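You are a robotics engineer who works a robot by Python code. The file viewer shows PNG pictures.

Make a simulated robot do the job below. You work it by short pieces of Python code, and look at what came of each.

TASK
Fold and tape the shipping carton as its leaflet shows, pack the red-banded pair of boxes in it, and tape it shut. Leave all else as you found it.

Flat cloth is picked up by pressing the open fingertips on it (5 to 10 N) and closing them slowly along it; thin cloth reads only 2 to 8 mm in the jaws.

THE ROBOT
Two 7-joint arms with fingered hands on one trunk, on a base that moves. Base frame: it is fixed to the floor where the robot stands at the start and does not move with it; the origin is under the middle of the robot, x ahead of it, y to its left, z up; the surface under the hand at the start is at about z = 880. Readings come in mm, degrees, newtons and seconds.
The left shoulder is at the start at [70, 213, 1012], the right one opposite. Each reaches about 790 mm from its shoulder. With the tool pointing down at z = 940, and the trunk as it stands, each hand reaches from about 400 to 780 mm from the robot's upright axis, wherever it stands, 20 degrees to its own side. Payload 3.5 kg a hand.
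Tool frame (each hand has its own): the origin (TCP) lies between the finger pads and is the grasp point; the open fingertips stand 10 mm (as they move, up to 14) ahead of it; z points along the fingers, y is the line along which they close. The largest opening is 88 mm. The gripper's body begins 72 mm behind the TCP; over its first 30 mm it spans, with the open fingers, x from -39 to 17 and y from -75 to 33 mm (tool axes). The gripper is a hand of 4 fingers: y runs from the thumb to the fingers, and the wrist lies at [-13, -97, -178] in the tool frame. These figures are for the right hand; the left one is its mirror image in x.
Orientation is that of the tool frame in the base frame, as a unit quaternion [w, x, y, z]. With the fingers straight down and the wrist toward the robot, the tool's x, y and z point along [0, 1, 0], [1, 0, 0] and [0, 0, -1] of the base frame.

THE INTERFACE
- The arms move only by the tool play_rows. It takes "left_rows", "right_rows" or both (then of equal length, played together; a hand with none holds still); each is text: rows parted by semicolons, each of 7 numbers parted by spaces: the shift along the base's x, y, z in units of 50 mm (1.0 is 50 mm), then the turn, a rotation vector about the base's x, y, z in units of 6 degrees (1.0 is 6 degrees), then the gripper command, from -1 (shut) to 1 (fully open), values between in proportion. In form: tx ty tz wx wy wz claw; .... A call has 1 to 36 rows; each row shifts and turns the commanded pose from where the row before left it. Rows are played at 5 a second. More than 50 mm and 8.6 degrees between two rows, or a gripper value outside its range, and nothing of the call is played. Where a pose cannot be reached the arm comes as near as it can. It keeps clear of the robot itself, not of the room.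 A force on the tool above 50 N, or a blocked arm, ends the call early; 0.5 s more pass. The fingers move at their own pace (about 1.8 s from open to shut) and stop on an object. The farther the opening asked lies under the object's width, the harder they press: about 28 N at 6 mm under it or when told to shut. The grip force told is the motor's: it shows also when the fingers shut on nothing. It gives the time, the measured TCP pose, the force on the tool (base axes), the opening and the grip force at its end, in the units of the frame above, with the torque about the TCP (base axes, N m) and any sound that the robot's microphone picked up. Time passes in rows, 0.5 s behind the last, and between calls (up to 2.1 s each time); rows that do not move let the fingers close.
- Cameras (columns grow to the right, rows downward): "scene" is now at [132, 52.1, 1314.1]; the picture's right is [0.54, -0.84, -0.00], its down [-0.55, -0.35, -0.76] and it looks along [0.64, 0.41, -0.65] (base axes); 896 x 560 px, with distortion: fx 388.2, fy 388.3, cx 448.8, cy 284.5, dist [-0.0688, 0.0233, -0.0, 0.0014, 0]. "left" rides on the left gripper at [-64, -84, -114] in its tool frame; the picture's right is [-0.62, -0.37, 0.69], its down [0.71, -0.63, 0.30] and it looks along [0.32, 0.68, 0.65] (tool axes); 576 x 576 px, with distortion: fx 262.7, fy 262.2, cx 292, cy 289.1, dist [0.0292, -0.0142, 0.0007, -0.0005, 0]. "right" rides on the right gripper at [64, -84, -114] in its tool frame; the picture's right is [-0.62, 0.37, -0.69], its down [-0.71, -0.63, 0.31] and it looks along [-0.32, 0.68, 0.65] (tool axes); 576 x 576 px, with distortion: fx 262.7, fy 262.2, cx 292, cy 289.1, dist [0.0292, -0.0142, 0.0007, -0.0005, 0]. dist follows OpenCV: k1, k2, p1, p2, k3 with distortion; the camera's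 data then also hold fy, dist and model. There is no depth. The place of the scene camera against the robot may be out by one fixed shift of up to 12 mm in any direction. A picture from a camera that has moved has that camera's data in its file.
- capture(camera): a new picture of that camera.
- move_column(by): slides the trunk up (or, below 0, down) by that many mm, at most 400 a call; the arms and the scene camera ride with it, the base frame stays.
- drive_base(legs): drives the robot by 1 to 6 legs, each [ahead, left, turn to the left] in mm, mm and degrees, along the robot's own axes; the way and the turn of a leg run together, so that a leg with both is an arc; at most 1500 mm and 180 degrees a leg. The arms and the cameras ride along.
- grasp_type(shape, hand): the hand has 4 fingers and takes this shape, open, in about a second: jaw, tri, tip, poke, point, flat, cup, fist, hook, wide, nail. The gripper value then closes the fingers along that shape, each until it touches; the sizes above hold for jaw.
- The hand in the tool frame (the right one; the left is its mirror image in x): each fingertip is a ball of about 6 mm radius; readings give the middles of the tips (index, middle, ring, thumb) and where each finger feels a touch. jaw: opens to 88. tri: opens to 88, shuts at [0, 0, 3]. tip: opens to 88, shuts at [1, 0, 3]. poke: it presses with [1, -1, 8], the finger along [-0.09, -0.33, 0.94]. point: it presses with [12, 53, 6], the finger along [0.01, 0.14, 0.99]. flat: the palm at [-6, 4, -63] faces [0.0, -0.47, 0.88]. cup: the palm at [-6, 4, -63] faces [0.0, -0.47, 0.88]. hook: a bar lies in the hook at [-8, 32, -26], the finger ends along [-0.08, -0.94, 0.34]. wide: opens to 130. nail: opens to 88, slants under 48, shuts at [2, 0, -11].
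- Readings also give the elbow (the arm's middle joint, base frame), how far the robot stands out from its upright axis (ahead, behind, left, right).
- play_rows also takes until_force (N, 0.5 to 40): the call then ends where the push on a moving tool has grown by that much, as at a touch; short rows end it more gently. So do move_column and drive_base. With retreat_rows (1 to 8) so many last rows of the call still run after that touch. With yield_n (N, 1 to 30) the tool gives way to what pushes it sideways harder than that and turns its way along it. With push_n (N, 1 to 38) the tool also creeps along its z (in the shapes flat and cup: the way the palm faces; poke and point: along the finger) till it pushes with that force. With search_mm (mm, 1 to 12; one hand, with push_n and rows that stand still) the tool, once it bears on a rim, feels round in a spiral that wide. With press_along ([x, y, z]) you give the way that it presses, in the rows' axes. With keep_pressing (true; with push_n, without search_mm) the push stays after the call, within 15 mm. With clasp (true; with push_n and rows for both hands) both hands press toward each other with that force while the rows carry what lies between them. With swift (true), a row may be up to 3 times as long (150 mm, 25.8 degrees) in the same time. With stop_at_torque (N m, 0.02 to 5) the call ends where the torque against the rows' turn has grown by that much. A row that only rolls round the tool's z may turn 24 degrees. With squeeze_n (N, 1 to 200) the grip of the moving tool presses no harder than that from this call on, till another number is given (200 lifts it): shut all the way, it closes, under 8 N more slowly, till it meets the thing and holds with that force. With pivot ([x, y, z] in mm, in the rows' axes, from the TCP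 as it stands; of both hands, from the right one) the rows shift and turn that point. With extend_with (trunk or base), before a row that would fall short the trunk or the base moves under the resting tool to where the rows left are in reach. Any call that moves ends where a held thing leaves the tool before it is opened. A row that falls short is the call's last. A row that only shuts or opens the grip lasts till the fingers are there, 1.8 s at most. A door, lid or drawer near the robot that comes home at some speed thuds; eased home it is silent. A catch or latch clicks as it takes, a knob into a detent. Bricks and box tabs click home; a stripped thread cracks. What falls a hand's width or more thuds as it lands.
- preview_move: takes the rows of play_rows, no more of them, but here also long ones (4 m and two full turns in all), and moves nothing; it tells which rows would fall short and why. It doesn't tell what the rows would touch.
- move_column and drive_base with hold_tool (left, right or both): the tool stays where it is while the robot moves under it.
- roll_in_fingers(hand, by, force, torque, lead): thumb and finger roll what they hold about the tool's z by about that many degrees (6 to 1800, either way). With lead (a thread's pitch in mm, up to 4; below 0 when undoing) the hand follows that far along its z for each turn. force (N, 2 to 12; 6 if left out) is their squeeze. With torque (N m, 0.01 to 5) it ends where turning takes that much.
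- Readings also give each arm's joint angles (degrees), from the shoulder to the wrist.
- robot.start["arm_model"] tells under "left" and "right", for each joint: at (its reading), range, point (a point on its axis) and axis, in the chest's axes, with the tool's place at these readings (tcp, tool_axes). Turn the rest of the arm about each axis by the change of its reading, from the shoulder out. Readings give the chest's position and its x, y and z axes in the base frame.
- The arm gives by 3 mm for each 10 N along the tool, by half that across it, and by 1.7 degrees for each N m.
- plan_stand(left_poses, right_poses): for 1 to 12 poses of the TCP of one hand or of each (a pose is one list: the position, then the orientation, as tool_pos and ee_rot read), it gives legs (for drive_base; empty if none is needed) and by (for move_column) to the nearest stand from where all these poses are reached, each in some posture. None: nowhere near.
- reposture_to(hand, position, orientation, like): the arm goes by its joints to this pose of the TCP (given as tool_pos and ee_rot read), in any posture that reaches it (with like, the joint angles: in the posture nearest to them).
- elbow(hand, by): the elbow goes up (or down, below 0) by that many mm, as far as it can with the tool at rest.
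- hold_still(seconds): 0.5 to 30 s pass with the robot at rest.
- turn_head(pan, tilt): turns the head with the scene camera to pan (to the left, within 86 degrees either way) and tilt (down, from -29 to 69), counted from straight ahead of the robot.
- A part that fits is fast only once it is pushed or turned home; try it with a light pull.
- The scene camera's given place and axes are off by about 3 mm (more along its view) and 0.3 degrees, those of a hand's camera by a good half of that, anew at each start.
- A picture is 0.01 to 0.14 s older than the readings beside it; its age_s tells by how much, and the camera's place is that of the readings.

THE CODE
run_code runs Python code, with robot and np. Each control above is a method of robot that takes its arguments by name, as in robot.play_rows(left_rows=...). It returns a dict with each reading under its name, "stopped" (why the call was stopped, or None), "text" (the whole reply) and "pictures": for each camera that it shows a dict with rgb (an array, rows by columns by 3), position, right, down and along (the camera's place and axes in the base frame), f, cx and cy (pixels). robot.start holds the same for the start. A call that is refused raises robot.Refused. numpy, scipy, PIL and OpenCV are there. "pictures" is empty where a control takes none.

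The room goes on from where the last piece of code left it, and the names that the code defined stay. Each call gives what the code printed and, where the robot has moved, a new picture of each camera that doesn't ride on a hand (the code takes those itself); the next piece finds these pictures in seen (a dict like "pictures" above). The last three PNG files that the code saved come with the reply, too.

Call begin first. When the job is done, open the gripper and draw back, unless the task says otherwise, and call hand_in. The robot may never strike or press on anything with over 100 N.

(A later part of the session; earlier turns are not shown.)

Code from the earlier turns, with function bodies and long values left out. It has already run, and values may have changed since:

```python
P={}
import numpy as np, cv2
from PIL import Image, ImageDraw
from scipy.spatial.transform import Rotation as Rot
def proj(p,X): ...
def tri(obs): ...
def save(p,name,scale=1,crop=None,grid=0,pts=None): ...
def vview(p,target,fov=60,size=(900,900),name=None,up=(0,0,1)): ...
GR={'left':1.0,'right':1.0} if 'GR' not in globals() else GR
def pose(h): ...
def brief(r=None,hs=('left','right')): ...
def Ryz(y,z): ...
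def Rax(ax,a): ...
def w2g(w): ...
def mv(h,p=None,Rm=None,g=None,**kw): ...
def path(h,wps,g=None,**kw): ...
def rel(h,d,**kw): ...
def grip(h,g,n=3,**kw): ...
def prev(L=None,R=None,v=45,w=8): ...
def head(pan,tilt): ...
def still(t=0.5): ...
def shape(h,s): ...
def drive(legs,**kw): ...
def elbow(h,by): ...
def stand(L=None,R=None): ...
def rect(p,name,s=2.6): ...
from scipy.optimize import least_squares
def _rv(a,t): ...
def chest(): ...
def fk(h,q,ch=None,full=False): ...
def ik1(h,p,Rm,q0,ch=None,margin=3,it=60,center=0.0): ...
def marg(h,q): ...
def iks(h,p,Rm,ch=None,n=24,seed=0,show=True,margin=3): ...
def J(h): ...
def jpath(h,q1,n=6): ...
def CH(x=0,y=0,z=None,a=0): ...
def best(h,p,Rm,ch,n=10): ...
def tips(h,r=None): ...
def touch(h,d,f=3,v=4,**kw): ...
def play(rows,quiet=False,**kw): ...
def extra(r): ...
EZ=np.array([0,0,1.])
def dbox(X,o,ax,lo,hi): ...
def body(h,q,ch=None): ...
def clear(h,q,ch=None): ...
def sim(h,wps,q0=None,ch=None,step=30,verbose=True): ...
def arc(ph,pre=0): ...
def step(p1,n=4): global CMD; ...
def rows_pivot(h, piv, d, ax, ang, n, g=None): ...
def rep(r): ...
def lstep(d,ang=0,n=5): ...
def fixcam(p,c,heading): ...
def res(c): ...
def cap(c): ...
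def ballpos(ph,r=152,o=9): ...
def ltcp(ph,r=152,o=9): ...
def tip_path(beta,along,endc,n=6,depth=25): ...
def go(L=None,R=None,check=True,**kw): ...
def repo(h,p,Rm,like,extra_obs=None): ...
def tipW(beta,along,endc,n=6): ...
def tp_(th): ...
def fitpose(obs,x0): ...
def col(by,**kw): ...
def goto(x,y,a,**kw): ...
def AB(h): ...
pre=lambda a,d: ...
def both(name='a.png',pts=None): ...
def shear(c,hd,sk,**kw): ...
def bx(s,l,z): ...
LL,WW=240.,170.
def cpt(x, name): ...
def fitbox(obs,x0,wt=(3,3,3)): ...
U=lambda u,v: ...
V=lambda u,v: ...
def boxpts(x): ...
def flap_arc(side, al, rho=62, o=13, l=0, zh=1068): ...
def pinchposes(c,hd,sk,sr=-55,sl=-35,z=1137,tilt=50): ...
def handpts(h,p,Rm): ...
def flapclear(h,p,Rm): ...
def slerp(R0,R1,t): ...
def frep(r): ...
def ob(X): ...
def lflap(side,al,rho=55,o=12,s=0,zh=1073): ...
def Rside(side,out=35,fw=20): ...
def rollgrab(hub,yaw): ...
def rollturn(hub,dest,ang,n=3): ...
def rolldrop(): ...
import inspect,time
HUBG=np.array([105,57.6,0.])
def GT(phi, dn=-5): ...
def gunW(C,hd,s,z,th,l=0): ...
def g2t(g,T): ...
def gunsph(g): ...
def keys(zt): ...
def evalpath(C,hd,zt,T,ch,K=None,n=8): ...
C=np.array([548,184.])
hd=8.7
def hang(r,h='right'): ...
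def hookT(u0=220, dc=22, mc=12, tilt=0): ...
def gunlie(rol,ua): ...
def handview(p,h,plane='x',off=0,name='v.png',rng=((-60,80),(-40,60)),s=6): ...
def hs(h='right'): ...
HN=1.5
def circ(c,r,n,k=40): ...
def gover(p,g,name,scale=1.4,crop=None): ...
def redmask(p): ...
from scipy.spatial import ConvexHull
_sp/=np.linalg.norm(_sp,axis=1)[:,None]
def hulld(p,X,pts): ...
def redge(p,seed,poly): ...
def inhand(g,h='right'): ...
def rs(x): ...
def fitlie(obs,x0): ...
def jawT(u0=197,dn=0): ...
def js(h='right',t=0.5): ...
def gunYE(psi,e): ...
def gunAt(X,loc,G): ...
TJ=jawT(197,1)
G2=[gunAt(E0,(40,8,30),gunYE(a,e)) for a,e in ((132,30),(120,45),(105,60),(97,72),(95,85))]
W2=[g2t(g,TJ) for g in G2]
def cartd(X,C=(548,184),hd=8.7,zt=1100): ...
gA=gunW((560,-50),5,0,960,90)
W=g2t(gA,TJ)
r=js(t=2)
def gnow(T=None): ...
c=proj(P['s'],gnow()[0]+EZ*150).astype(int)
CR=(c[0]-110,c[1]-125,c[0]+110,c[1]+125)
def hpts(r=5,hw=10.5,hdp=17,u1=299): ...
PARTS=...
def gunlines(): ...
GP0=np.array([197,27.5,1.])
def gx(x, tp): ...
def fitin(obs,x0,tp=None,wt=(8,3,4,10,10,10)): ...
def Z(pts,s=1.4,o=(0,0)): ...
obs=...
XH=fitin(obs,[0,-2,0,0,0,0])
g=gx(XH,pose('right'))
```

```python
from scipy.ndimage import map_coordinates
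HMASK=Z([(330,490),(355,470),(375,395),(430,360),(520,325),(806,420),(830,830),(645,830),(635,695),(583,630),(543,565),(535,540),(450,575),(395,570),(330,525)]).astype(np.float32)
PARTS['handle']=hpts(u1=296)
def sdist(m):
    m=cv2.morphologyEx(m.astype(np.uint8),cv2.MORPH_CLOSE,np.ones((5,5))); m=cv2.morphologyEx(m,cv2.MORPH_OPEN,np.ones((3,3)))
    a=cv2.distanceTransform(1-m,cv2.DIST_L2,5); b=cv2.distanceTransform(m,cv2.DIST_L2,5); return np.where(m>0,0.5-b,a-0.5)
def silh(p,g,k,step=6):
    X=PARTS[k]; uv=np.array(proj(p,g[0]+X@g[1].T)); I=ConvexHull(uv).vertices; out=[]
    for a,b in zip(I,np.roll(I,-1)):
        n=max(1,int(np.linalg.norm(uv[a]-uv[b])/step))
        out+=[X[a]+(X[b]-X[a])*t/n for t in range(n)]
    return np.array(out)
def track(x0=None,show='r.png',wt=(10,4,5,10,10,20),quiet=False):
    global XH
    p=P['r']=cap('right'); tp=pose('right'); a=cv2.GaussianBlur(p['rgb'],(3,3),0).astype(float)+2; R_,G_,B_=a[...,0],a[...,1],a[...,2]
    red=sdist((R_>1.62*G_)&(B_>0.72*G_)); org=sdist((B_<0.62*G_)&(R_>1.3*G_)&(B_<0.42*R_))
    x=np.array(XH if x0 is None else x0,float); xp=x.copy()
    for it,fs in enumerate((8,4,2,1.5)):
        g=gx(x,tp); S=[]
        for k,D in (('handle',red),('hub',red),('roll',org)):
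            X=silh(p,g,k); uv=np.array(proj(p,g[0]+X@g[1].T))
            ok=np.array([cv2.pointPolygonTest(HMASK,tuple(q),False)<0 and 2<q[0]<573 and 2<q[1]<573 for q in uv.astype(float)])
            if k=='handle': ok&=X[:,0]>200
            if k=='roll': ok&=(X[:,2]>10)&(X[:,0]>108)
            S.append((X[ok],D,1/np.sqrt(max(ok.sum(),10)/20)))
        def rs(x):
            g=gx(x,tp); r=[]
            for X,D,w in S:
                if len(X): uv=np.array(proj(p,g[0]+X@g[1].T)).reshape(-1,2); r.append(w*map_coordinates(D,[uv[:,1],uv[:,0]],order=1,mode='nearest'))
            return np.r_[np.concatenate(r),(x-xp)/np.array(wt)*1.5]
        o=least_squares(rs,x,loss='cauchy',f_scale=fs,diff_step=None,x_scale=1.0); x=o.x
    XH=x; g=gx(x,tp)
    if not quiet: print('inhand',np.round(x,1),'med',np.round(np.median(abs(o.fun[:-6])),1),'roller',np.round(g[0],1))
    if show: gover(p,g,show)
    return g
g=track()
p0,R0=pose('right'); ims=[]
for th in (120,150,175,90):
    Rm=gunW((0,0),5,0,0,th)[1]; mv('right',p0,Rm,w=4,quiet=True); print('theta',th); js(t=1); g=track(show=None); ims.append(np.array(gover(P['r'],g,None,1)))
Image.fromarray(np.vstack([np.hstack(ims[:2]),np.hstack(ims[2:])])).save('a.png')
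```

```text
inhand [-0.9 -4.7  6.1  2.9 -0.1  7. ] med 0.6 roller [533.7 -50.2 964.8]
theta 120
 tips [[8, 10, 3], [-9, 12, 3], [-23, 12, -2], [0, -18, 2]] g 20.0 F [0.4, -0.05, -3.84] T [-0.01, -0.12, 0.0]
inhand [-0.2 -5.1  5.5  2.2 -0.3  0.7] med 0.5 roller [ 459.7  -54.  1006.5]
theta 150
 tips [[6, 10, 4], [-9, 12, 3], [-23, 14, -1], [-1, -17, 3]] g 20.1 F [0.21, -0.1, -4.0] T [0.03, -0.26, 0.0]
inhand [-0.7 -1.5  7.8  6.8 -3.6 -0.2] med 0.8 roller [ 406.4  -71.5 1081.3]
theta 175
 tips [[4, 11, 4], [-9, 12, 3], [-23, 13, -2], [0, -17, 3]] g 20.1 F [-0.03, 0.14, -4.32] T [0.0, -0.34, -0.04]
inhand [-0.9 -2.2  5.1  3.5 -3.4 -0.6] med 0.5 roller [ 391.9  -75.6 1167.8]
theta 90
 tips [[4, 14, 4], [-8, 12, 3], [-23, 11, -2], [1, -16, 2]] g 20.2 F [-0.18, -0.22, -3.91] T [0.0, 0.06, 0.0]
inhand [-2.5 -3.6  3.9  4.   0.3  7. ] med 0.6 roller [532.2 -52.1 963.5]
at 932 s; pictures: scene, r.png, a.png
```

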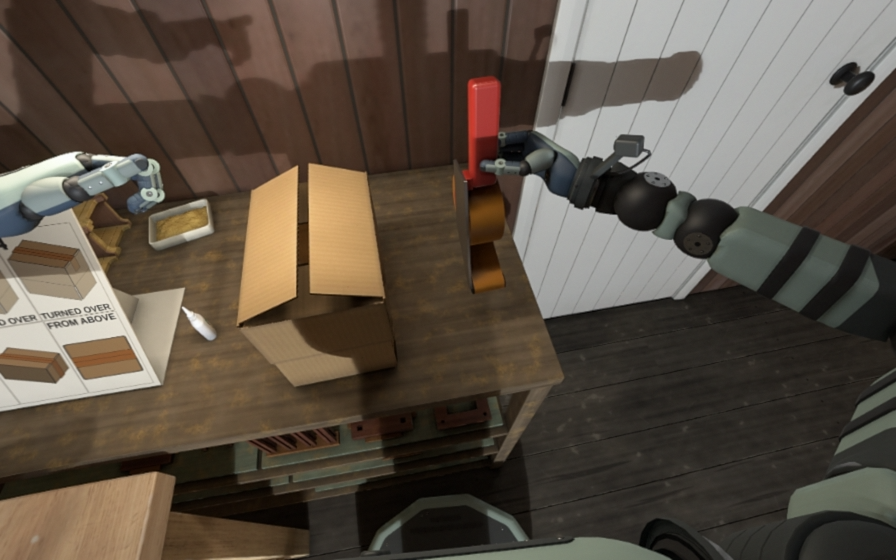

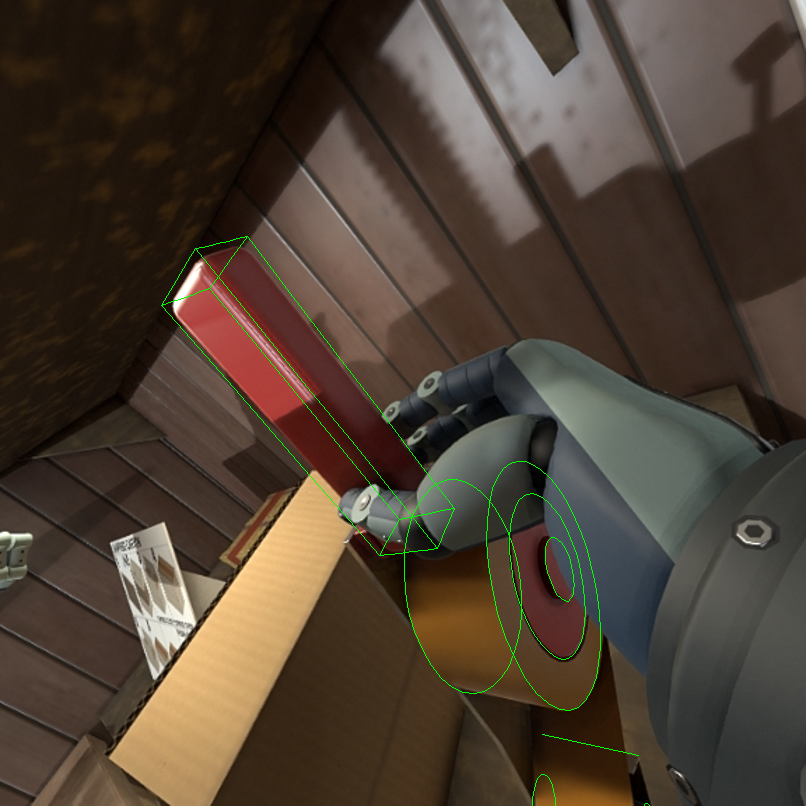

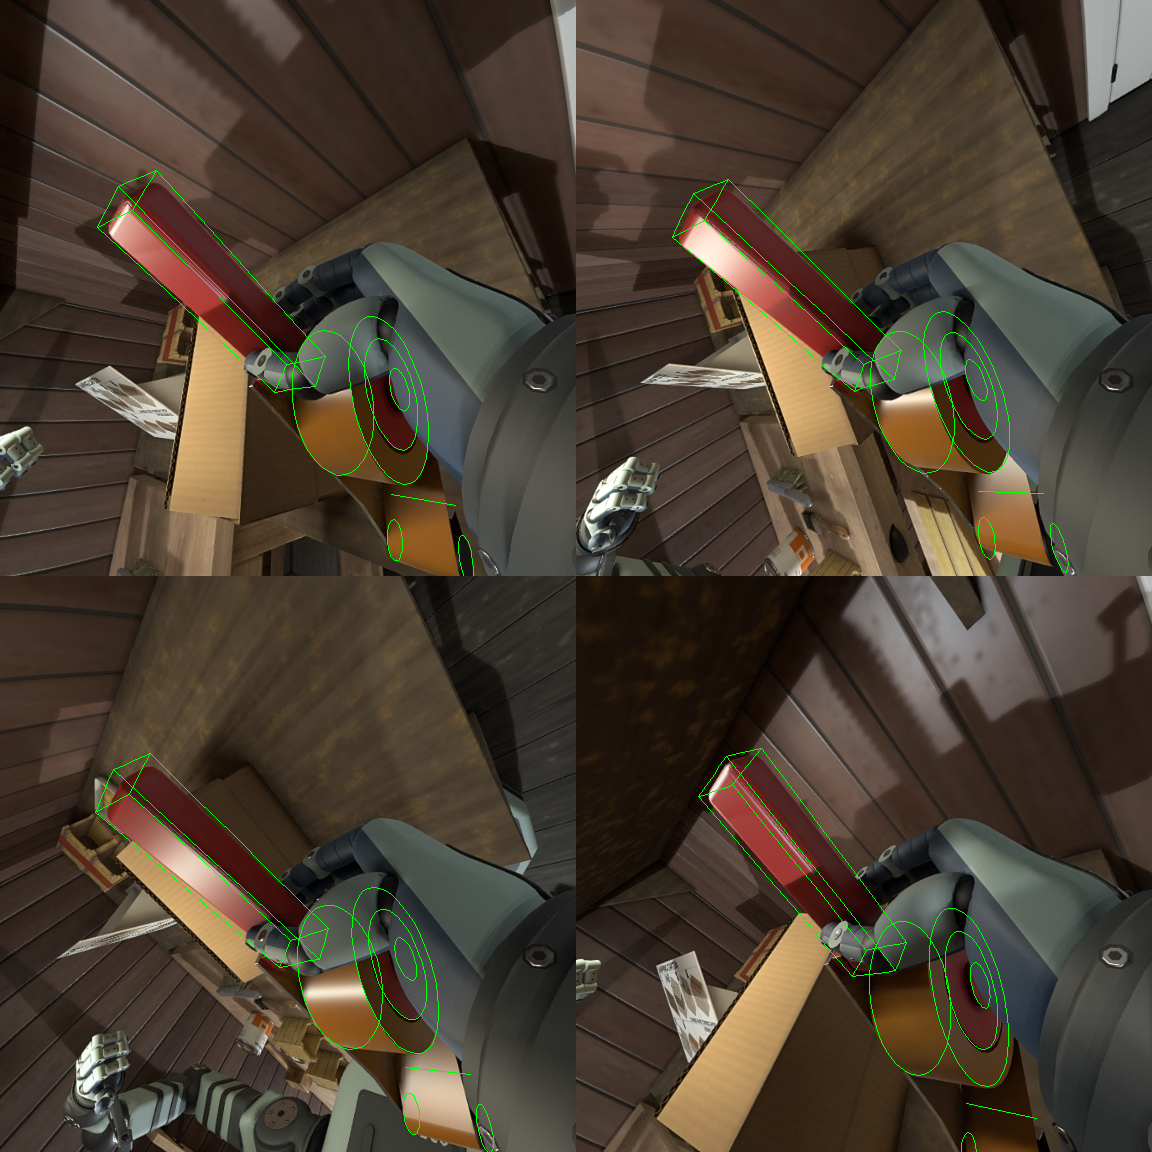

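```python
ims=[]
for th in (75,60,45,30):
    Rm=gunW((0,0),5,0,0,th)[1]; mv('right',p0,Rm,w=3,quiet=True); print('theta',th); js(t=1); g=track(show=None); ims.append(np.array(gover(P['r'],g,None,1)))
    if XH[5]>22: break
while len(ims)<4: ims.append(ims[-1])
Image.fromarray(np.vstack([np.hstack(ims[:2]),np.hstack(ims[2:])])).save('a.png')
mv('right',p0,gunW((0,0),5,0,0,90)[1],w=4,quiet=True); js(t=1); g=track()
```

```text
theta 75
 tips [[4, 14, 4], [-9, 11, 3], [-23, 11, -2], [1, -16, 2]] g 20.1 F [-0.22, -0.05, -4.31] T [-0.02, 0.11, 0.0]
inhand [-1.8 -5.4  3.6  3.9  0.1  9. ] med 0.6 roller [578.8 -48.  957.3]
theta 60
 tips [[4, 13, 5], [-9, 12, 3], [-23, 10, 0], [0, -16, 2]] g 20.7 F [-0.24, -0.01, -3.84] T [-0.01, 0.17, -0.02]
inhand [-1.6 -4.1  4.2  3.5 -0.3 10. ] med 0.4 roller [628.7 -44.4 959.3]
theta 45
 tips [[0, 14, 3], [-9, 12, 3], [-23, 9, 0], [-1, -18, 2]] g 20.6 F [0.03, -0.18, -4.14] T [-0.03, 0.22, 0.0]
inhand [-2.3 -4.3  6.2  1.2 -1.5 20.2] med 0.3 roller [645.6 -44.9 962. ]
theta 30
 tips [[0, 14, 3], [-10, 12, 3], [-23, 9, 0], [-1, -18, 3]] g 19.7 F [0.04, 0.01, -3.9] T [-0.07, 0.29, 0.02]
inhand [-4.6 -4.6  7.4  1.2 -1.5 22. ] med 0.4 roller [689.2 -38.3 980.7]
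 tips [[-1, 13, 3], [-10, 11, 3], [-23, 9, -1], [-4, -17, 2]] g 20.5 F [0.12, 0.29, -4.19] T [-0.05, 0.0, -0.03]
inhand [-7.7 -4.6  5.   2.5 -0.4 11.2] med 0.8 roller [522.4 -54.2 960.5]
at 947 s; pictures: scene, a.png, r.png
```

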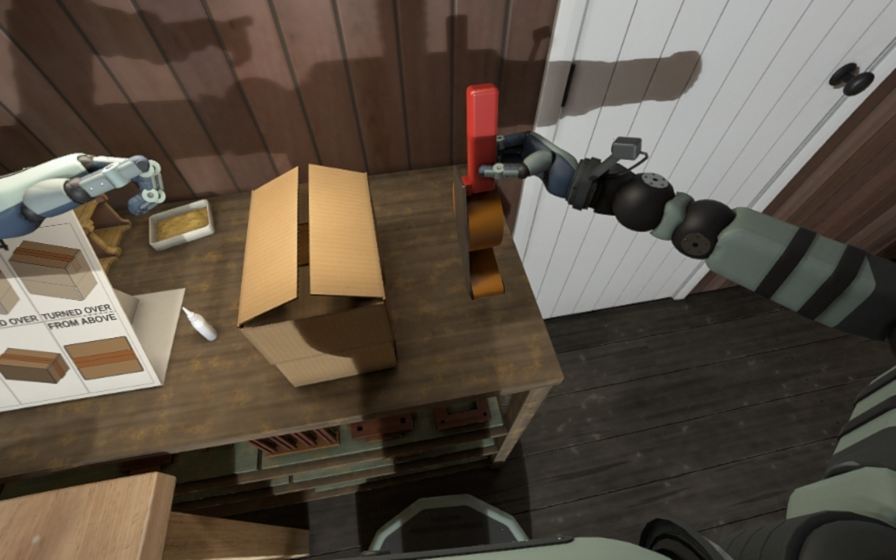

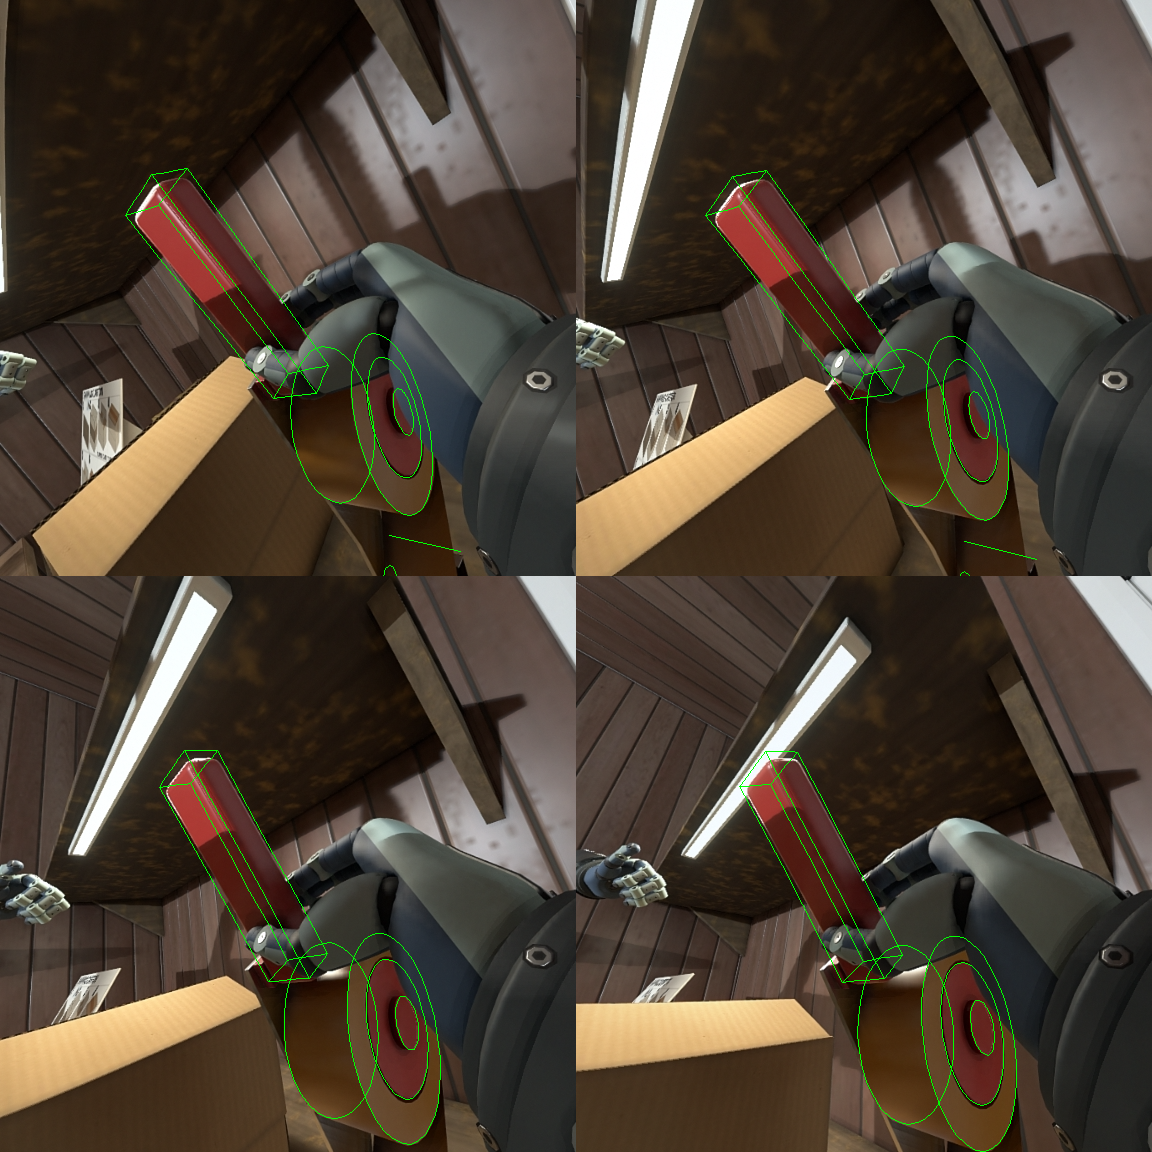

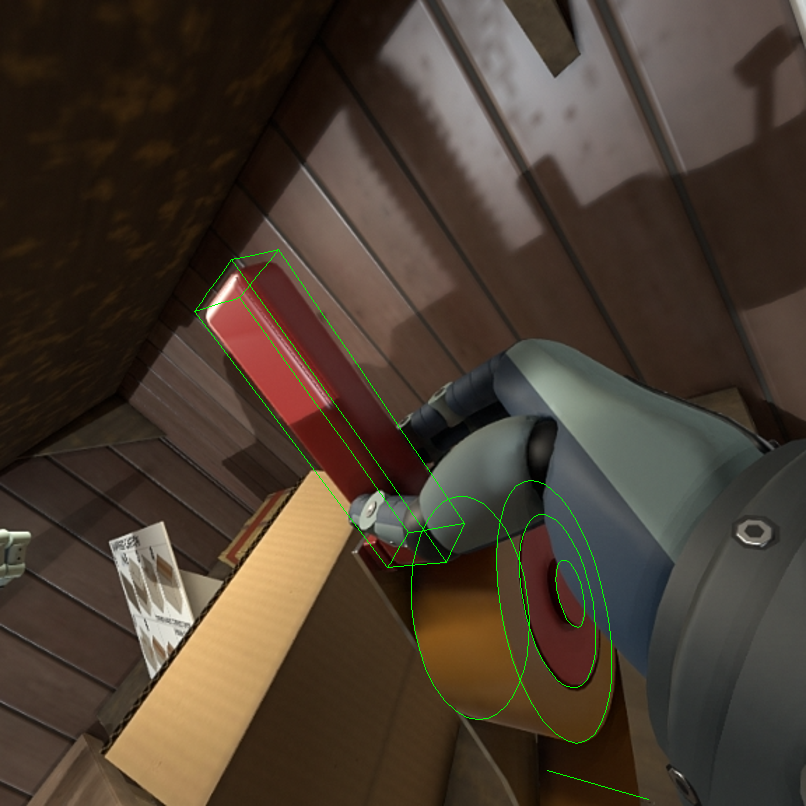

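```python
def keysJ(zt): return [(150,zt-55,98),(132,zt,98),(120,zt+12,98),(0,zt+12,90),(-120,zt+12,60),(-132,zt,35),(-132,zt-75,25),(-135,zt-75,70)]
def Lposes(C,hd,zt):
    A_,B_=AB(hd); c=np.r_[C,0]; Ra=Ryz(-B_,-EZ); Rb=Rax(A_,-25)@Ra
    return [(c-A_*60+EZ*(zt+9),Ra),(c-A_*40+B_*60+EZ*(zt+50),Rb),(c+A_*20+B_*68+EZ*(zt+8),Rb)]
print(np.round(Lposes(C,hd,1072)[2][1],2))
def evalL(C,hd,zt,ch):
    W=Lposes(C,hd,zt); out=None
    for q0 in iks('left',*W[0],ch,n=8,show=False)[:3]:
        q,e,m,cl=sim('left',W,q0,ch,step=45,verbose=False); sc=m-10*e-max(0,25-min(cl.values()))
        if out is None or sc>out[0]: out=(sc,e,m,min(cl.values()),q0,q)
    return out
C=np.array([548,184.]); hd=8.7
for b in [(57,40,0),(30,-30,0),(50,-40,8),(60,-100,10),(70,-120,18),(90,-160,22),(110,-195,34)]:
  for cz in (1200,1120):
    ch=CH(b[0],b[1],cz,b[2]); o,hb=evalpath(C,hd,1072,TJ,ch,keysJ(1072)); ol=evalL(C,hd,1072,ch)
    f=lambda o: None if o is None else (np.round(o[:4]).astype(int).tolist(),[np.round(q).astype(int).tolist() for q in o[4:]])
    print(b,cz,'hb',round(hb),'R',f(o),'\n      L',f(ol))
```

```text
[[ 1.   0.1  0.1]
 [ 0.1 -0.9 -0.4]
 [ 0.   0.4 -0.9]]
(57, 40, 0) 1200 hb 128 R ([-300, 30, 2, 21], [[108, 25, 80, 100, -1, 12, 16], [92, -11, 78, 18, -4, -33, 18], [108, 12, 38, 142, -82, 37, -56]]) 
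      L ([31, 0, 31, 55], [[128, 52, 64, 113, 45, -32, -95], [115, 63, 62, 90, 27, -54, -111]])
(57, 40, 0) 1120 hb 128 R ([-444, 45, 2, 21], [[117, 23, 84, 94, 7, 6, 25], [100, -16, 77, 8, 0, -40, 24], [141, 4, 29, 142, -82, 45, -22]]) 
      L ([32, 0, 32, 55], [[135, 49, 68, 106, 52, -43, -93], [123, 61, 67, 87, 36, -59, -108]])
(30, -30, 0) 1200 hb 195 R ([-527, 54, 8, 20], [[106, 10, 81, 83, -1, 10, 17], [93, -11, 82, 24, 0, -24, 15], [78, 18, 80, 128, -36, 38, -50]]) 
      L ([37, 0, 37, 55], [[132, 54, 55, 102, 47, -41, -109], [116, 58, 54, 72, 27, -69, -118]])
(30, -30, 0) 1120 hb 195 R ([-593, 59, 2, 19], [[115, 9, 84, 77, 6, 4, 25], [100, -21, 77, 4, 0, -36, 26], [99, 19, 83, 129, -21, 46, -23]]) 
      L ([29, 0, 29, 55], [[141, 50, 55, 96, 53, -52, -108], [126, 55, 54, 68, 35, -75, -117]])
(50, -40, 8) 1200 hb 190 R ([-58, 6, 2, 21], [[84, 19, 114, 95, 21, 22, -4], [91, -19, 81, 4, 0, -35, 15], [71, 21, 81, 135, -46, 44, -68]]) 
      L ([40, 0, 40, 55], [[130, 45, 53, 100, 39, -44, -106], [112, 49, 56, 69, 19, -71, -113]])
(50, -40, 8) 1120 hb 190 R ([-640, 64, 2, 21], [[117, 20, 84, 90, 10, 13, 26], [102, -7, 74, 24, 0, -25, 27], [99, 23, 81, 136, -29, 56, -31]]) 
      L ([32, 0, 32, 55], [[138, 42, 56, 94, 46, -55, -105], [120, 46, 57, 65, 27, -77, -111]])
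(60, -100, 10) 1200 hb 235 R ([-183, 19, 7, 21], [[107, 13, 81, 90, 3, 23, 18], [93, -10, 80, 25, 0, -18, 17], [62, 10, 89, 126, -43, 46, -75]]) 
      L ([32, 0, 32, 55], [[134, 46, 46, 96, 39, -51, -115], [110, 46, 52, 57, 17, -83, -116]])
(60, -100, 10) 1120 hb 235 R ([-282, 28, 2, 22], [[117, 12, 85, 83, 12, 16, 27], [100, -20, 71, 4, 0, -30, 30], [78, 10, 98, 128, -22, 59, -49]]) 
      L ([26, 0, 26, 55], [[142, 42, 46, 90, 44, -62, -113], [119, 43, 51, 52, 23, -89, -113]])
(70, -120, 18) 1200 hb 249 R ([4, 0, 4, 21], [[108, 21, 81, 97, 6, 30, 20], [94, 0, 77, 33, -1, -12, 19], [52, 9, 94, 129, -51, 48, -93]]) 
      L ([24, 0, 24, 55], [[132, 34, 41, 90, 25, -57, -111], [103, 33, 55, 41, 6, -91, -107]])
(70, -120, 18) 1120 hb 249 R ([-239, 24, 2, 21], [[118, 19, 85, 90, 16, 22, 29], [102, -5, 77, 23, 5, -19, 23], [155, -7, 59, 131, 28, 73, 81]]) 
      L ([18, 0, 18, 55], [[139, 32, 42, 84, 30, -68, -109], [110, 30, 55, 36, 11, -97, -104]])
(90, -160, 22) 1200 hb 280 R ([-538, 54, 2, 21], [[109, 19, 82, 96, 9, 35, 21], [95, 3, 77, 40, 0, -4, 19], [124, -8, 67, 125, 43, 89, 68]]) 
      L ([9, 0, 9, 55], [[133, 32, 35, 86, 19, -63, -112], [95, 22, 57, 18, 1, -106, -105]])
(90, -160, 22) 1120 hb 280 R ([-187, 19, 2, 21], [[118, 17, 85, 90, 20, 27, 31], [104, 0, 78, 33, 7, -9, 23], [125, 3, 80, 126, 38, 77, 51]]) 
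      L ([-53, 6, 2, 58], [[140, 29, 36, 80, 21, -73, -109], [100, 18, 60, 8, 0, -113, -97]])
(110, -195, 34) 1200 hb 309 R ([-461, 46, 2, 19], [[110, 29, 82, 104, 15, 44, 25], [98, 22, 76, 62, 1, 11, 20], [121, 0, 60, 128, 7, 95, 32]]) 
      L ([-432, 44, 10, 97], [[126, 17, 33, 72, -1, -72, -103], [96, 16, 59, 27, 0, -102, -105]])
(110, -195, 34) 1120 hb 309 R ([-160, 16, 2, 21], [[120, 26, 86, 98, 29, 36, 35], [107, 20, 78, 58, 10, 7, 24], [110, 13, 82, 129, 2, 87, 1]]) 
      L ([-452, 45, 2, 97], [[131, 17, 36, 66, -1, -82, -97], [98, 7, 63, 4, 0, -113, -98]])
at 947 s; pictures: none, as the robot has not moved
```

```python
def keysJ(zt): return [(145,zt-55,97),(132,zt,97),(120,zt+12,97),(0,zt+12,90),(-120,zt+12,60),(-132,zt,38),(-132,zt-75,28),(-135,zt-75,65)]
res_=[]
rng=np.random.RandomState(1); t0=time.time()
while time.time()-t0<55:
    b=(rng.uniform(40,100),rng.uniform(-150,-30),rng.uniform(8,26)); cz=rng.choice([1200,1240,1270])
    ch=CH(b[0],b[1],cz,b[2]); o,hb=evalpath(C,hd,1072,TJ,ch,keysJ(1072),n=5)
    if o is None or o[0]<3: continue
    ol=evalL(C,hd,1072,ch); res_.append((min(o[0],ol[0] if ol else -99),b,cz,hb,o,ol))
res_.sort(key=lambda x:-x[0])
for s_,b,cz,hb,o,ol in res_[:7]: print(np.round(b),cz,'hb',round(hb),'R',f(o),'\n      L',f(ol))
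```

```text
[ 41. -79.  16.] 1270 hb 232 R ([10, 0, 10, 21], [[99, 26, 77, 97, -7, 25, 7], [85, -3, 78, 23, -8, -20, 14], [49, 21, 83, 128, -53, 28, -90]]) 
      L ([31, 0, 31, 55], [[123, 30, 39, 90, 17, -48, -106], [94, 31, 56, 41, -3, -84, -104]])
[ 67. -81.  15.] 1270 hb 220 R ([8, 0, 8, 21], [[99, 25, 78, 102, -6, 30, 7], [88, 5, 76, 43, -8, -8, 14], [44, 18, 83, 130, -55, 28, -98]]) 
      L ([37, 0, 37, 55], [[125, 37, 42, 97, 23, -44, -109], [99, 38, 53, 55, 2, -78, -109]])
[ 43. -86.  20.] 1270 hb 237 R ([8, 0, 8, 21], [[99, 31, 77, 101, -6, 28, 7], [87, 9, 76, 39, -9, -11, 14], [46, 23, 85, 130, -55, 28, -95]]) 
      L ([23, 0, 23, 55], [[122, 24, 38, 85, 12, -51, -104], [89, 20, 58, 25, -4, -92, -102]])
[ 65. -64.   8.] 1240 hb 206 R ([8, 0, 8, 21], [[102, 18, 80, 96, -3, 24, 12], [89, -10, 78, 24, -5, -20, 15], [54, 14, 81, 131, -51, 34, -89]]) 
      L ([40, 0, 40, 55], [[128, 50, 50, 104, 39, -41, -111], [109, 52, 53, 69, 17, -72, -117]])
[  63. -101.   15.] 1270 hb 239 R ([8, 0, 8, 21], [[98, 21, 78, 97, -6, 29, 8], [86, -3, 77, 30, -8, -13, 14], [46, 14, 84, 126, -54, 29, -95]]) 
      L ([32, 0, 32, 55], [[125, 37, 39, 94, 22, -47, -111], [97, 37, 54, 48, 1, -83, -108]])
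[  77. -111.   17.] 1240 hb 242 R ([7, 0, 7, 21], [[103, 23, 79, 101, 0, 33, 13], [91, 5, 76, 45, -5, -4, 16], [44, 10, 88, 129, -56, 34, -104]]) 
      L ([30, 0, 30, 55], [[129, 37, 41, 94, 25, -51, -112], [101, 36, 54, 49, 4, -85, -109]])
[  87. -100.    9.] 1270 hb 229 R ([7, 0, 7, 21], [[98, 12, 80, 95, -5, 30, 8], [85, -14, 78, 22, -6, -16, 12], [45, 7, 81, 123, -51, 29, -95]]) 
      L ([39, 0, 39, 55], [[128, 55, 46, 105, 40, -40, -119], [106, 54, 50, 66, 16, -75, -122]])
at 947 s; pictures: none, as the robot has not moved
```

```python
shape('left','jaw'); GR['left']=1
A_,B_=AB(8.7); Wl=(np.array([470,260,1165.]),Ryz(-B_,-EZ))
sim('left',[Wl]); path('left',[Wl],quiet=True)
goto(50,-78,15); r=still(); print(r['robot x, y, heading'],r['chest position'],r['trunk travel left (down, up)'])
col(min(1265-r['chest position'][2],r['trunk travel left (down, up)'][1]-5)); head(10,52); r=still(); brief(r); print(r['chest position'])
g=track(); P['l']=cap('left'); save(P['l'],'l.png',1.3)
```

```text
sim left: err 0 margin 18 q [142, 60, 65, 105, 66, -49, -110] elb [ 243.  489. 1324.] {'shelf': 21}
Traceback (most recent call last):
  File "code142", line 3, in <module>
    sim('left',[Wl]); path('left',[Wl],quiet=True)
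                      ~~~~^^^^^^^^^^^^^^^^^^^^^^^^
  File "code51", line 13, in go
    if bad: raise RuntimeError(f'{h} clearance {bad}')
            ^^^^^^^^^^^^^^^^^^^^^^^^^^^^^^^^^^^^^^^^^^
RuntimeError: left clearance {'shelf': 21}
at 948 s; pictures: scene
```

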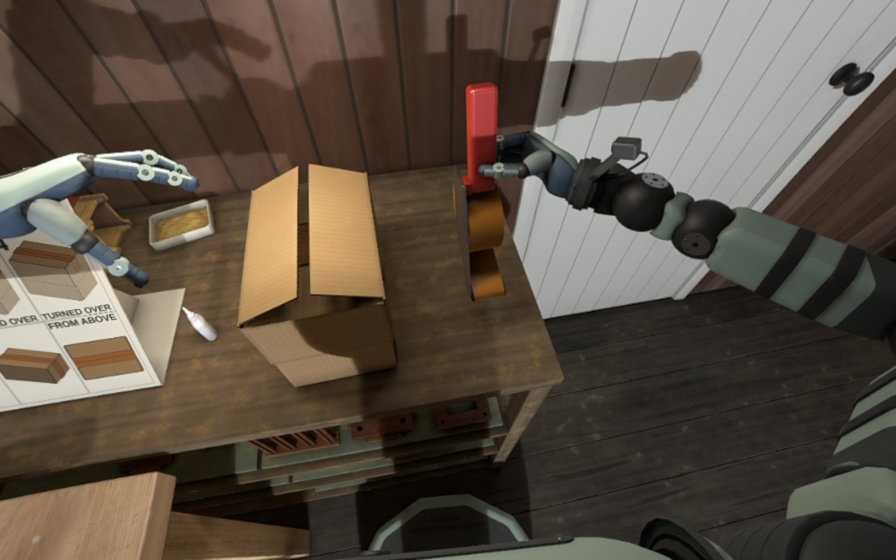

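```python
goto(50,-78,15); r=still(); print(r['robot x, y, heading'],r['chest position'],r['trunk travel left (down, up)'])
Wl=(np.array([410,250,1130.]),Ryz(-B_,-EZ))
sim('left',[Wl]); brief(r)
```

```text
> right_touch: [[1.2, 10.0, 3.6], [-8.9, 7.9, 3.0], [-21.9, 4.5, -0.6], [-3.9, -13.8, 2.4]]
   > stops so far: 2
base [48.0, -83.8, 14.5] None
[48.0, -83.8, 14.5] [50.2, -81.5, 1196.1] [-759.0, 81.0]
 sim left: err 0 margin 25 q [141, 51, 52, 96, 59, -59, -128] elb [ 145.  386. 1341.] {}
 L pos [ 365.3  244.3 1215.6] y [0.88, -0.24, 0.4] z [0.14, -0.69, -0.71] F [0.1, -0.3, 0.0] T [0.0, 0.05, 0.01] w 79.9 g 0.1 J [149, 94, 64, 120, 45, -40, -52]
 R pos [ 586.6  -26.8 1156.8] y [0.94, 0.34, 0.01] z [-0.34, 0.94, 0.0] F [-1.2, 0.0, -3.7] T [-0.02, -0.01, 0.02] w 12.6 g 20.0 J [85, 62, 85, 109, -7, -12, -6]
at 953 s; pictures: scene
```

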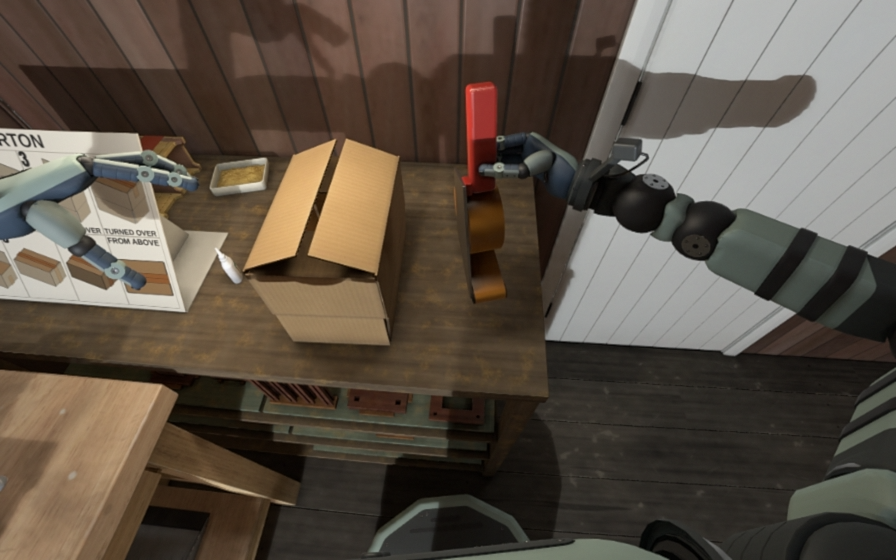

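```python
col(68); head(12,50)
Wl=(np.array([400,290,1140.]),Ryz(-B_,-EZ)); sim('left',[Wl]); path('left',[Wl],quiet=True); r=still(); brief(r); print(r['chest position'])
P['l']=cap('left'); P['s']=cap('scene')
def bpts(x,zs=(880,965,1072)): return [cpt(x,(i,j,z)) for i in (-1,1) for j in (-1,1) for z in zs]
BX=np.array([548,184,8.7,0,0,0,0.])
save(P['l'],'l.png',1.5,pts=bpts(BX)); c=proj(P['s'],np.array([548,184,990.])).astype(int); CR=(c[0]-130,c[1]-130,c[0]+130,c[1]+130); print(CR)
save(P['s'],'s.png',3.5,crop=CR,pts=bpts(BX),grid=20); print(LL,WW)
```

```text
> right_touch: [[0.4, 10.5, 3.4], [-8.6, 7.9, 3.6], [-21.7, 5.6, -0.8], [-2.4, -13.2, 2.9]]
   > stops so far: 2
chest [51.0, -81.1, 1265.3] [-827.0, 13.0]
 sim left: err 0 margin 25 q [137, 56, 46, 96, 59, -55, -137] elb [ 138.  402. 1384.] {}
 L pos [ 400.9  291.1 1137.8] y [0.15, -0.99, 0.0] z [0.0, -0.0, -1.0] F [0.3, -0.9, 0.1] T [-0.01, 0.01, 0.0] w 79.9 g 0.2 J [140, 56, 41, 97, 54, -56, -135]
 R pos [ 586.5  -26.7 1224.4] y [0.94, 0.34, 0.01] z [-0.34, 0.94, 0.0] F [0.6, -0.1, -3.6] T [-0.01, -0.02, -0.01] w 12.7 g 20.4 J [85, 62, 85, 109, -7, -12, -6]
[51.1, -80.0, 1265.5]
(np.int64(307), np.int64(169), np.int64(567), np.int64(429))
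240.0 170.0
at 963 s; pictures: scene, l.png, s.png
```

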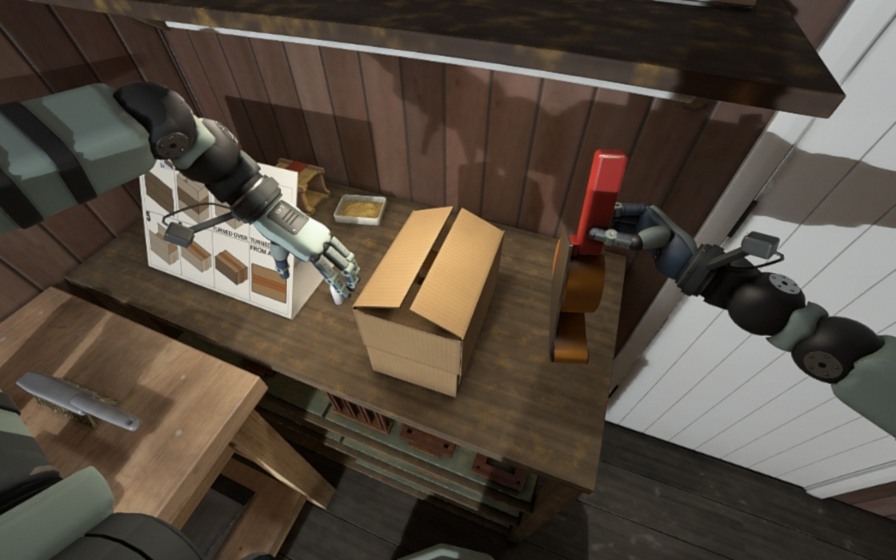

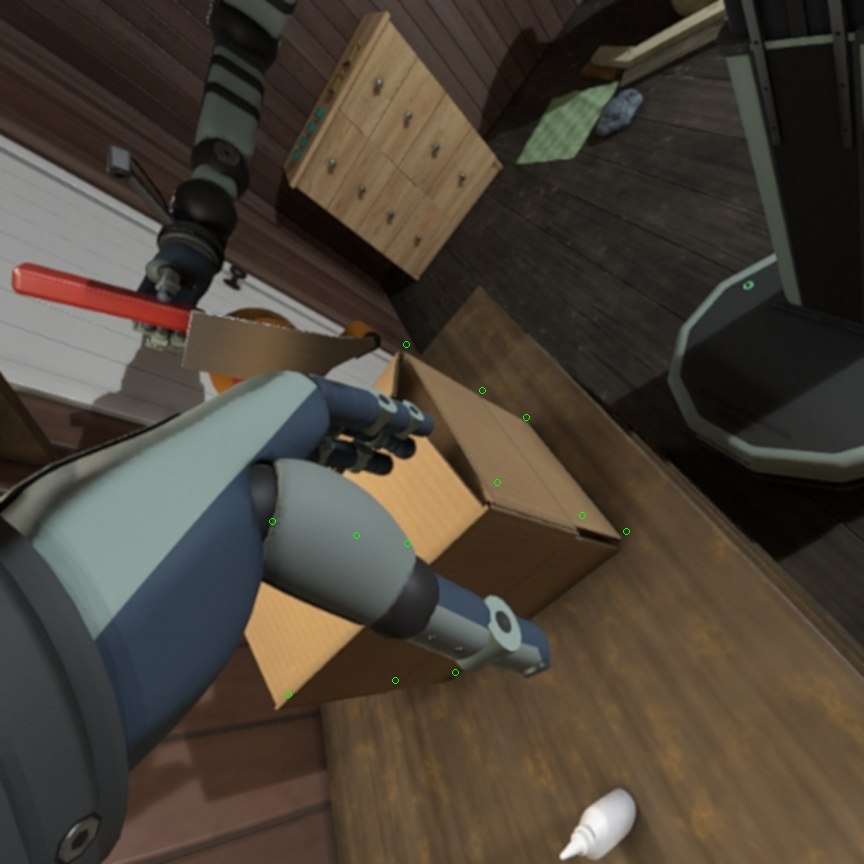

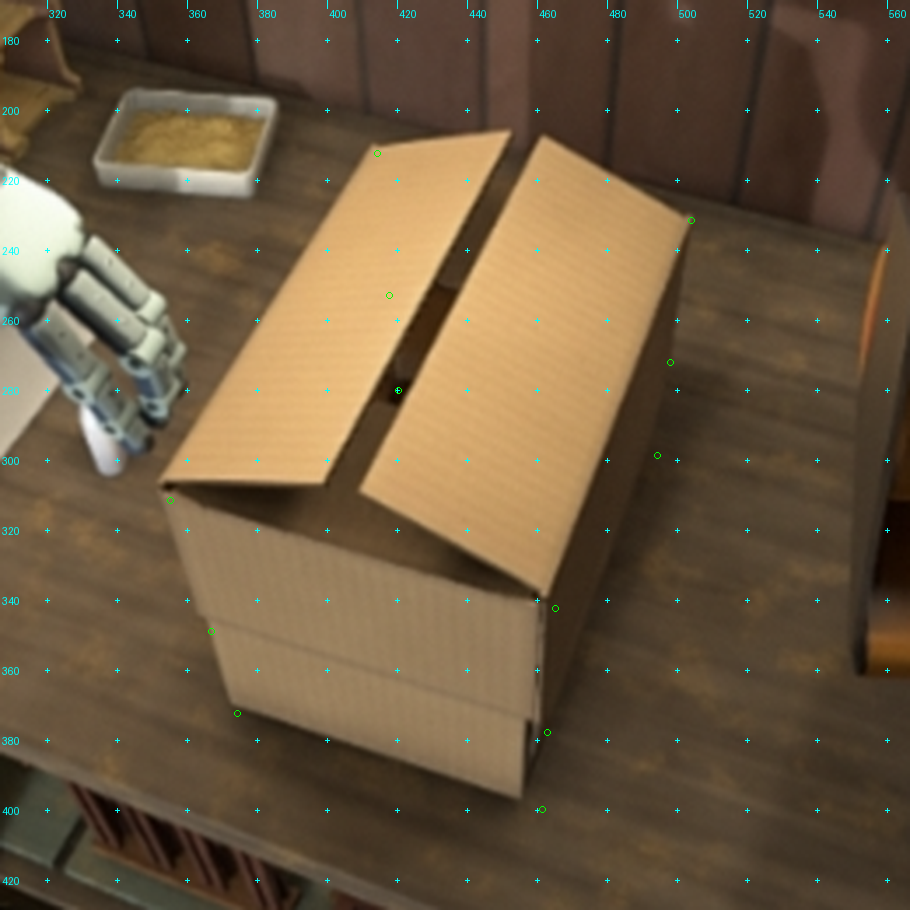

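```python
L_=lambda u,v,k=1.5:(u/k-0.5,v/k-0.5)
obs=[(P['s'],(-1,1,1072),(352.5,306.5)),(P['s'],(-1,-1,1072),(461.5,338.5)),(P['s'],(1,-1,1072),(503.5,230.5)),(P['s'],(1,1,1072),(412,209.5)),(P['s'],(-1,-1,965),(460.5,374.5)),
(P['l'],(-1,-1,1072),L_(402,351)),(P['l'],(-1,1,1072),L_(488,505)),(P['l'],(1,1,1072),L_(276,709)),(P['l'],(-1,1,880),L_(620,544))]
BX=fitbox(obs,BX,wt=(1,0.5,2))
for m,a,b in [((-1,1),obs[0],obs[6]),((-1,-1),obs[1],obs[5]),((1,1),obs[3],obs[7])]: print(m,tri([(a[0],a[2]),(b[0],b[2])]))
vview(P['l'],gnow()[0]+EZ*120,fov=45,size=(900,900),name='v.png')
```

```text
box [554.9 189.4   8.2   1.9  -0.4  -0.1   1.9] res [2, -2, 0, 0, -1, -2, 2, -2, 0, -1, 1, 0, 0, -1, 3, 0, 0, 0]
(-1, 1) (array([ 424.5,  259.1, 1072.8]), [2.5, 2.5])
(-1, -1) (array([ 445.5,   88.6, 1074.6]), [1.2, 1.2])
(1, 1) (array([ 655.5,  292.5, 1078.6]), [2.7, 2.7])
at 963 s; pictures: v.png
```

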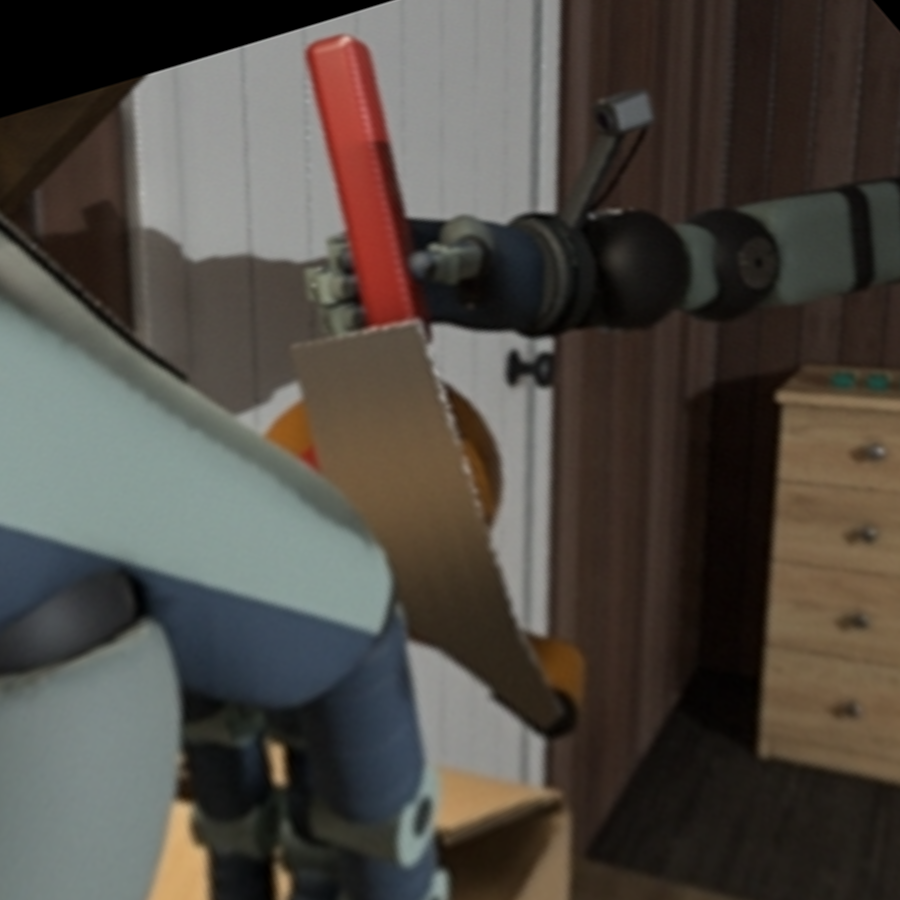

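```python
C=BX[:2].copy(); hd=BX[2]; ZT=1074; A_,B_=AB(hd)
def cc(X): d=np.array(X)-np.r_[C,0]; return np.array([d@A_,d@B_,d[2]])
def gstate(g):
    u,v,n=g[1].T; s=cc(g[0]); th=np.degrees(np.arctan2(u[2],-u@A_))
    print(' roller s,l,dz',np.round(s-[0,0,ZT],1),'theta',round(th,1),'n tilt(A,Z)',np.round(np.degrees(np.arcsin([n@A_,n[2]])),1))
def TX_(x):   # tool pose in gun frame for in-hand parameters x
    Rr_=Rot.from_rotvec(np.radians(x[3:6])).as_matrix(); return GP0-Rr_.T@np.array(x[:3]),Rr_.T
def hand4(s,dz,th,l=0,x=None): return g2t(gunW(C,hd,s,ZT+dz,th,l),TX_(XH if x is None else x))
g=track(show=None); gstate(g)
W=[hand4(100,-40,97,-190),hand4(152,-52,97,-140),hand4(152,-57,97,0)]
sim('right',W); prev(R=W)
```

```text
inhand [-6.9 -6.   5.4  1.5 -1.  13.4] med 0.5 roller [ 514.2  -53.  1031.7]
 roller s,l,dz [ -74.7 -234.2  -42.3] theta 102.5 n tilt(A,Z) [-13.3  -0.8]
 sim right: err 10 margin 10 q [79, -3, 108, 25, 0, -19, -26] elb [ 439. -154. 1216.] {}
right hand would fall short: row 10 (row 10: the arm is stretched; short by 23.0 mm and 0.0 degrees; no clear posture reaches the last pose from here; it does with the base 100.0 mm ahead and 0.0 to the left; with extend_with the robot looks for a place from which the rows are in reach)
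right fingertips at the last pose, as now bent (base frame): [[773.0, 219.0, 1218.0], [773.0, 219.0, 1207.0], [772.0, 215.0, 1194.0], [745.0, 215.0, 1213.0]]
at 966 s; pictures: scene
```

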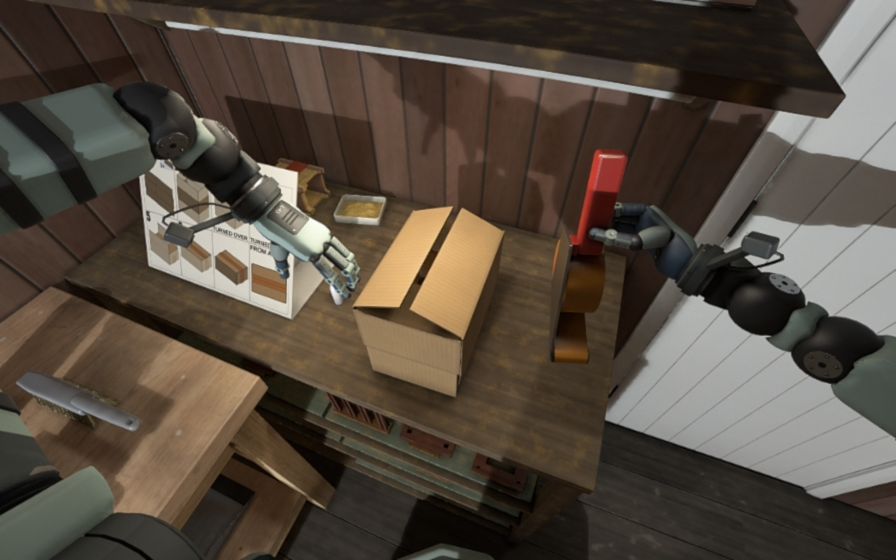

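```python
p0,R0=pose('right'); Rs=gunW((0,0),hd,0,0,150)[1]; p1=p0+np.array([10,-20,-20])
sim('right',[(p1,Rs)]); mv('right',p1,Rs,w=4,quiet=True); js(); g=track(x0=[-3,-3,5,2,-1,3],show=None)
mv('right',p1,gunW((0,0),hd,0,0,90)[1],w=4,quiet=True); js(); g=track(x0=[-3,-3,5,2,-1,7],show=None); gstate(g)
goto(76,-78,14.5); r=still(); print(r['robot x, y, heading'],r['chest position']); brief(r)
P['l']=cap('left'); P['s']=cap('scene')
save(P['l'],'l.png',1.5,pts=bpts(BX)); c=proj(P['s'],np.array([548,184,990.])).astype(int); CR=(c[0]-130,c[1]-130,c[0]+130,c[1]+130); print(CR)
save(P['s'],'s.png',3.5,crop=CR,pts=bpts(BX),grid=20); g=track()
```

```text
sim right: err 0 margin 32 q [104, 60, 83, 106, 34, -19, 52] elb [ 394. -461. 1302.] {'shelf': 57}
 tips [[7, 11, 3], [-10, 12, 3], [-24, 13, -1], [-2, -18, 3]] g 20.4 F [0.24, 0.07, -3.86] T [0.01, -0.23, 0.01]
inhand [-5.2 -3.4  7.3  4.2 -1.7  0. ] med 0.8 roller [ 408.3  -71.5 1129.6]
 tips [[6, 12, 4], [-8, 10, 2], [-23, 10, -2], [1, -18, 3]] g 19.9 F [0.08, 0.7, -3.74] T [-0.02, 0.02, -0.03]
inhand [-2.5 -6.1  4.   1.8 -1.6  9.1] med 0.5 roller [ 533.1  -59.7 1013.3]
 roller s,l,dz [ -57.  -243.5  -60.7] theta 99.3 n tilt(A,Z) [-1.9 -1.8]
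   > right_touch: [[5.1, 9.8, 3.9], [-9.1, 8.0, 2.6], [-21.9, 7.2, -3.0], [-0.9, -13.6, 3.5]]
   > stops so far: 2
base [76.5, -78.4, 14.9] None
[76.3, -78.4, 14.9] [80.1, -74.6, 1264.9]
 L pos [ 428.7  296.6 1137.5] y [0.15, -0.99, 0.0] z [0.0, -0.0, -1.0] F [0.0, 0.1, 0.6] T [-0.01, -0.01, 0.01] w 79.9 g 0.1 J [140, 56, 41, 97, 54, -56, -135]
 R pos [ 625.   -39.1 1204. ] y [0.99, 0.14, -0.01] z [-0.14, 0.99, -0.01] F [-0.7, -0.5, -4.2] T [0.0, 0.01, 0.03] w 12.9 g 19.7 J [83, 67, 83, 116, -11, 2, -9]
(np.int64(302), np.int64(181), np.int64(562), np.int64(441))
inhand [-1.5 -4.2  3.5  1.4 -1.8  8.5] med 0.5 roller [ 564.7  -53.9 1012.4]
at 983 s; pictures: scene, l.png, s.png, r.png
```

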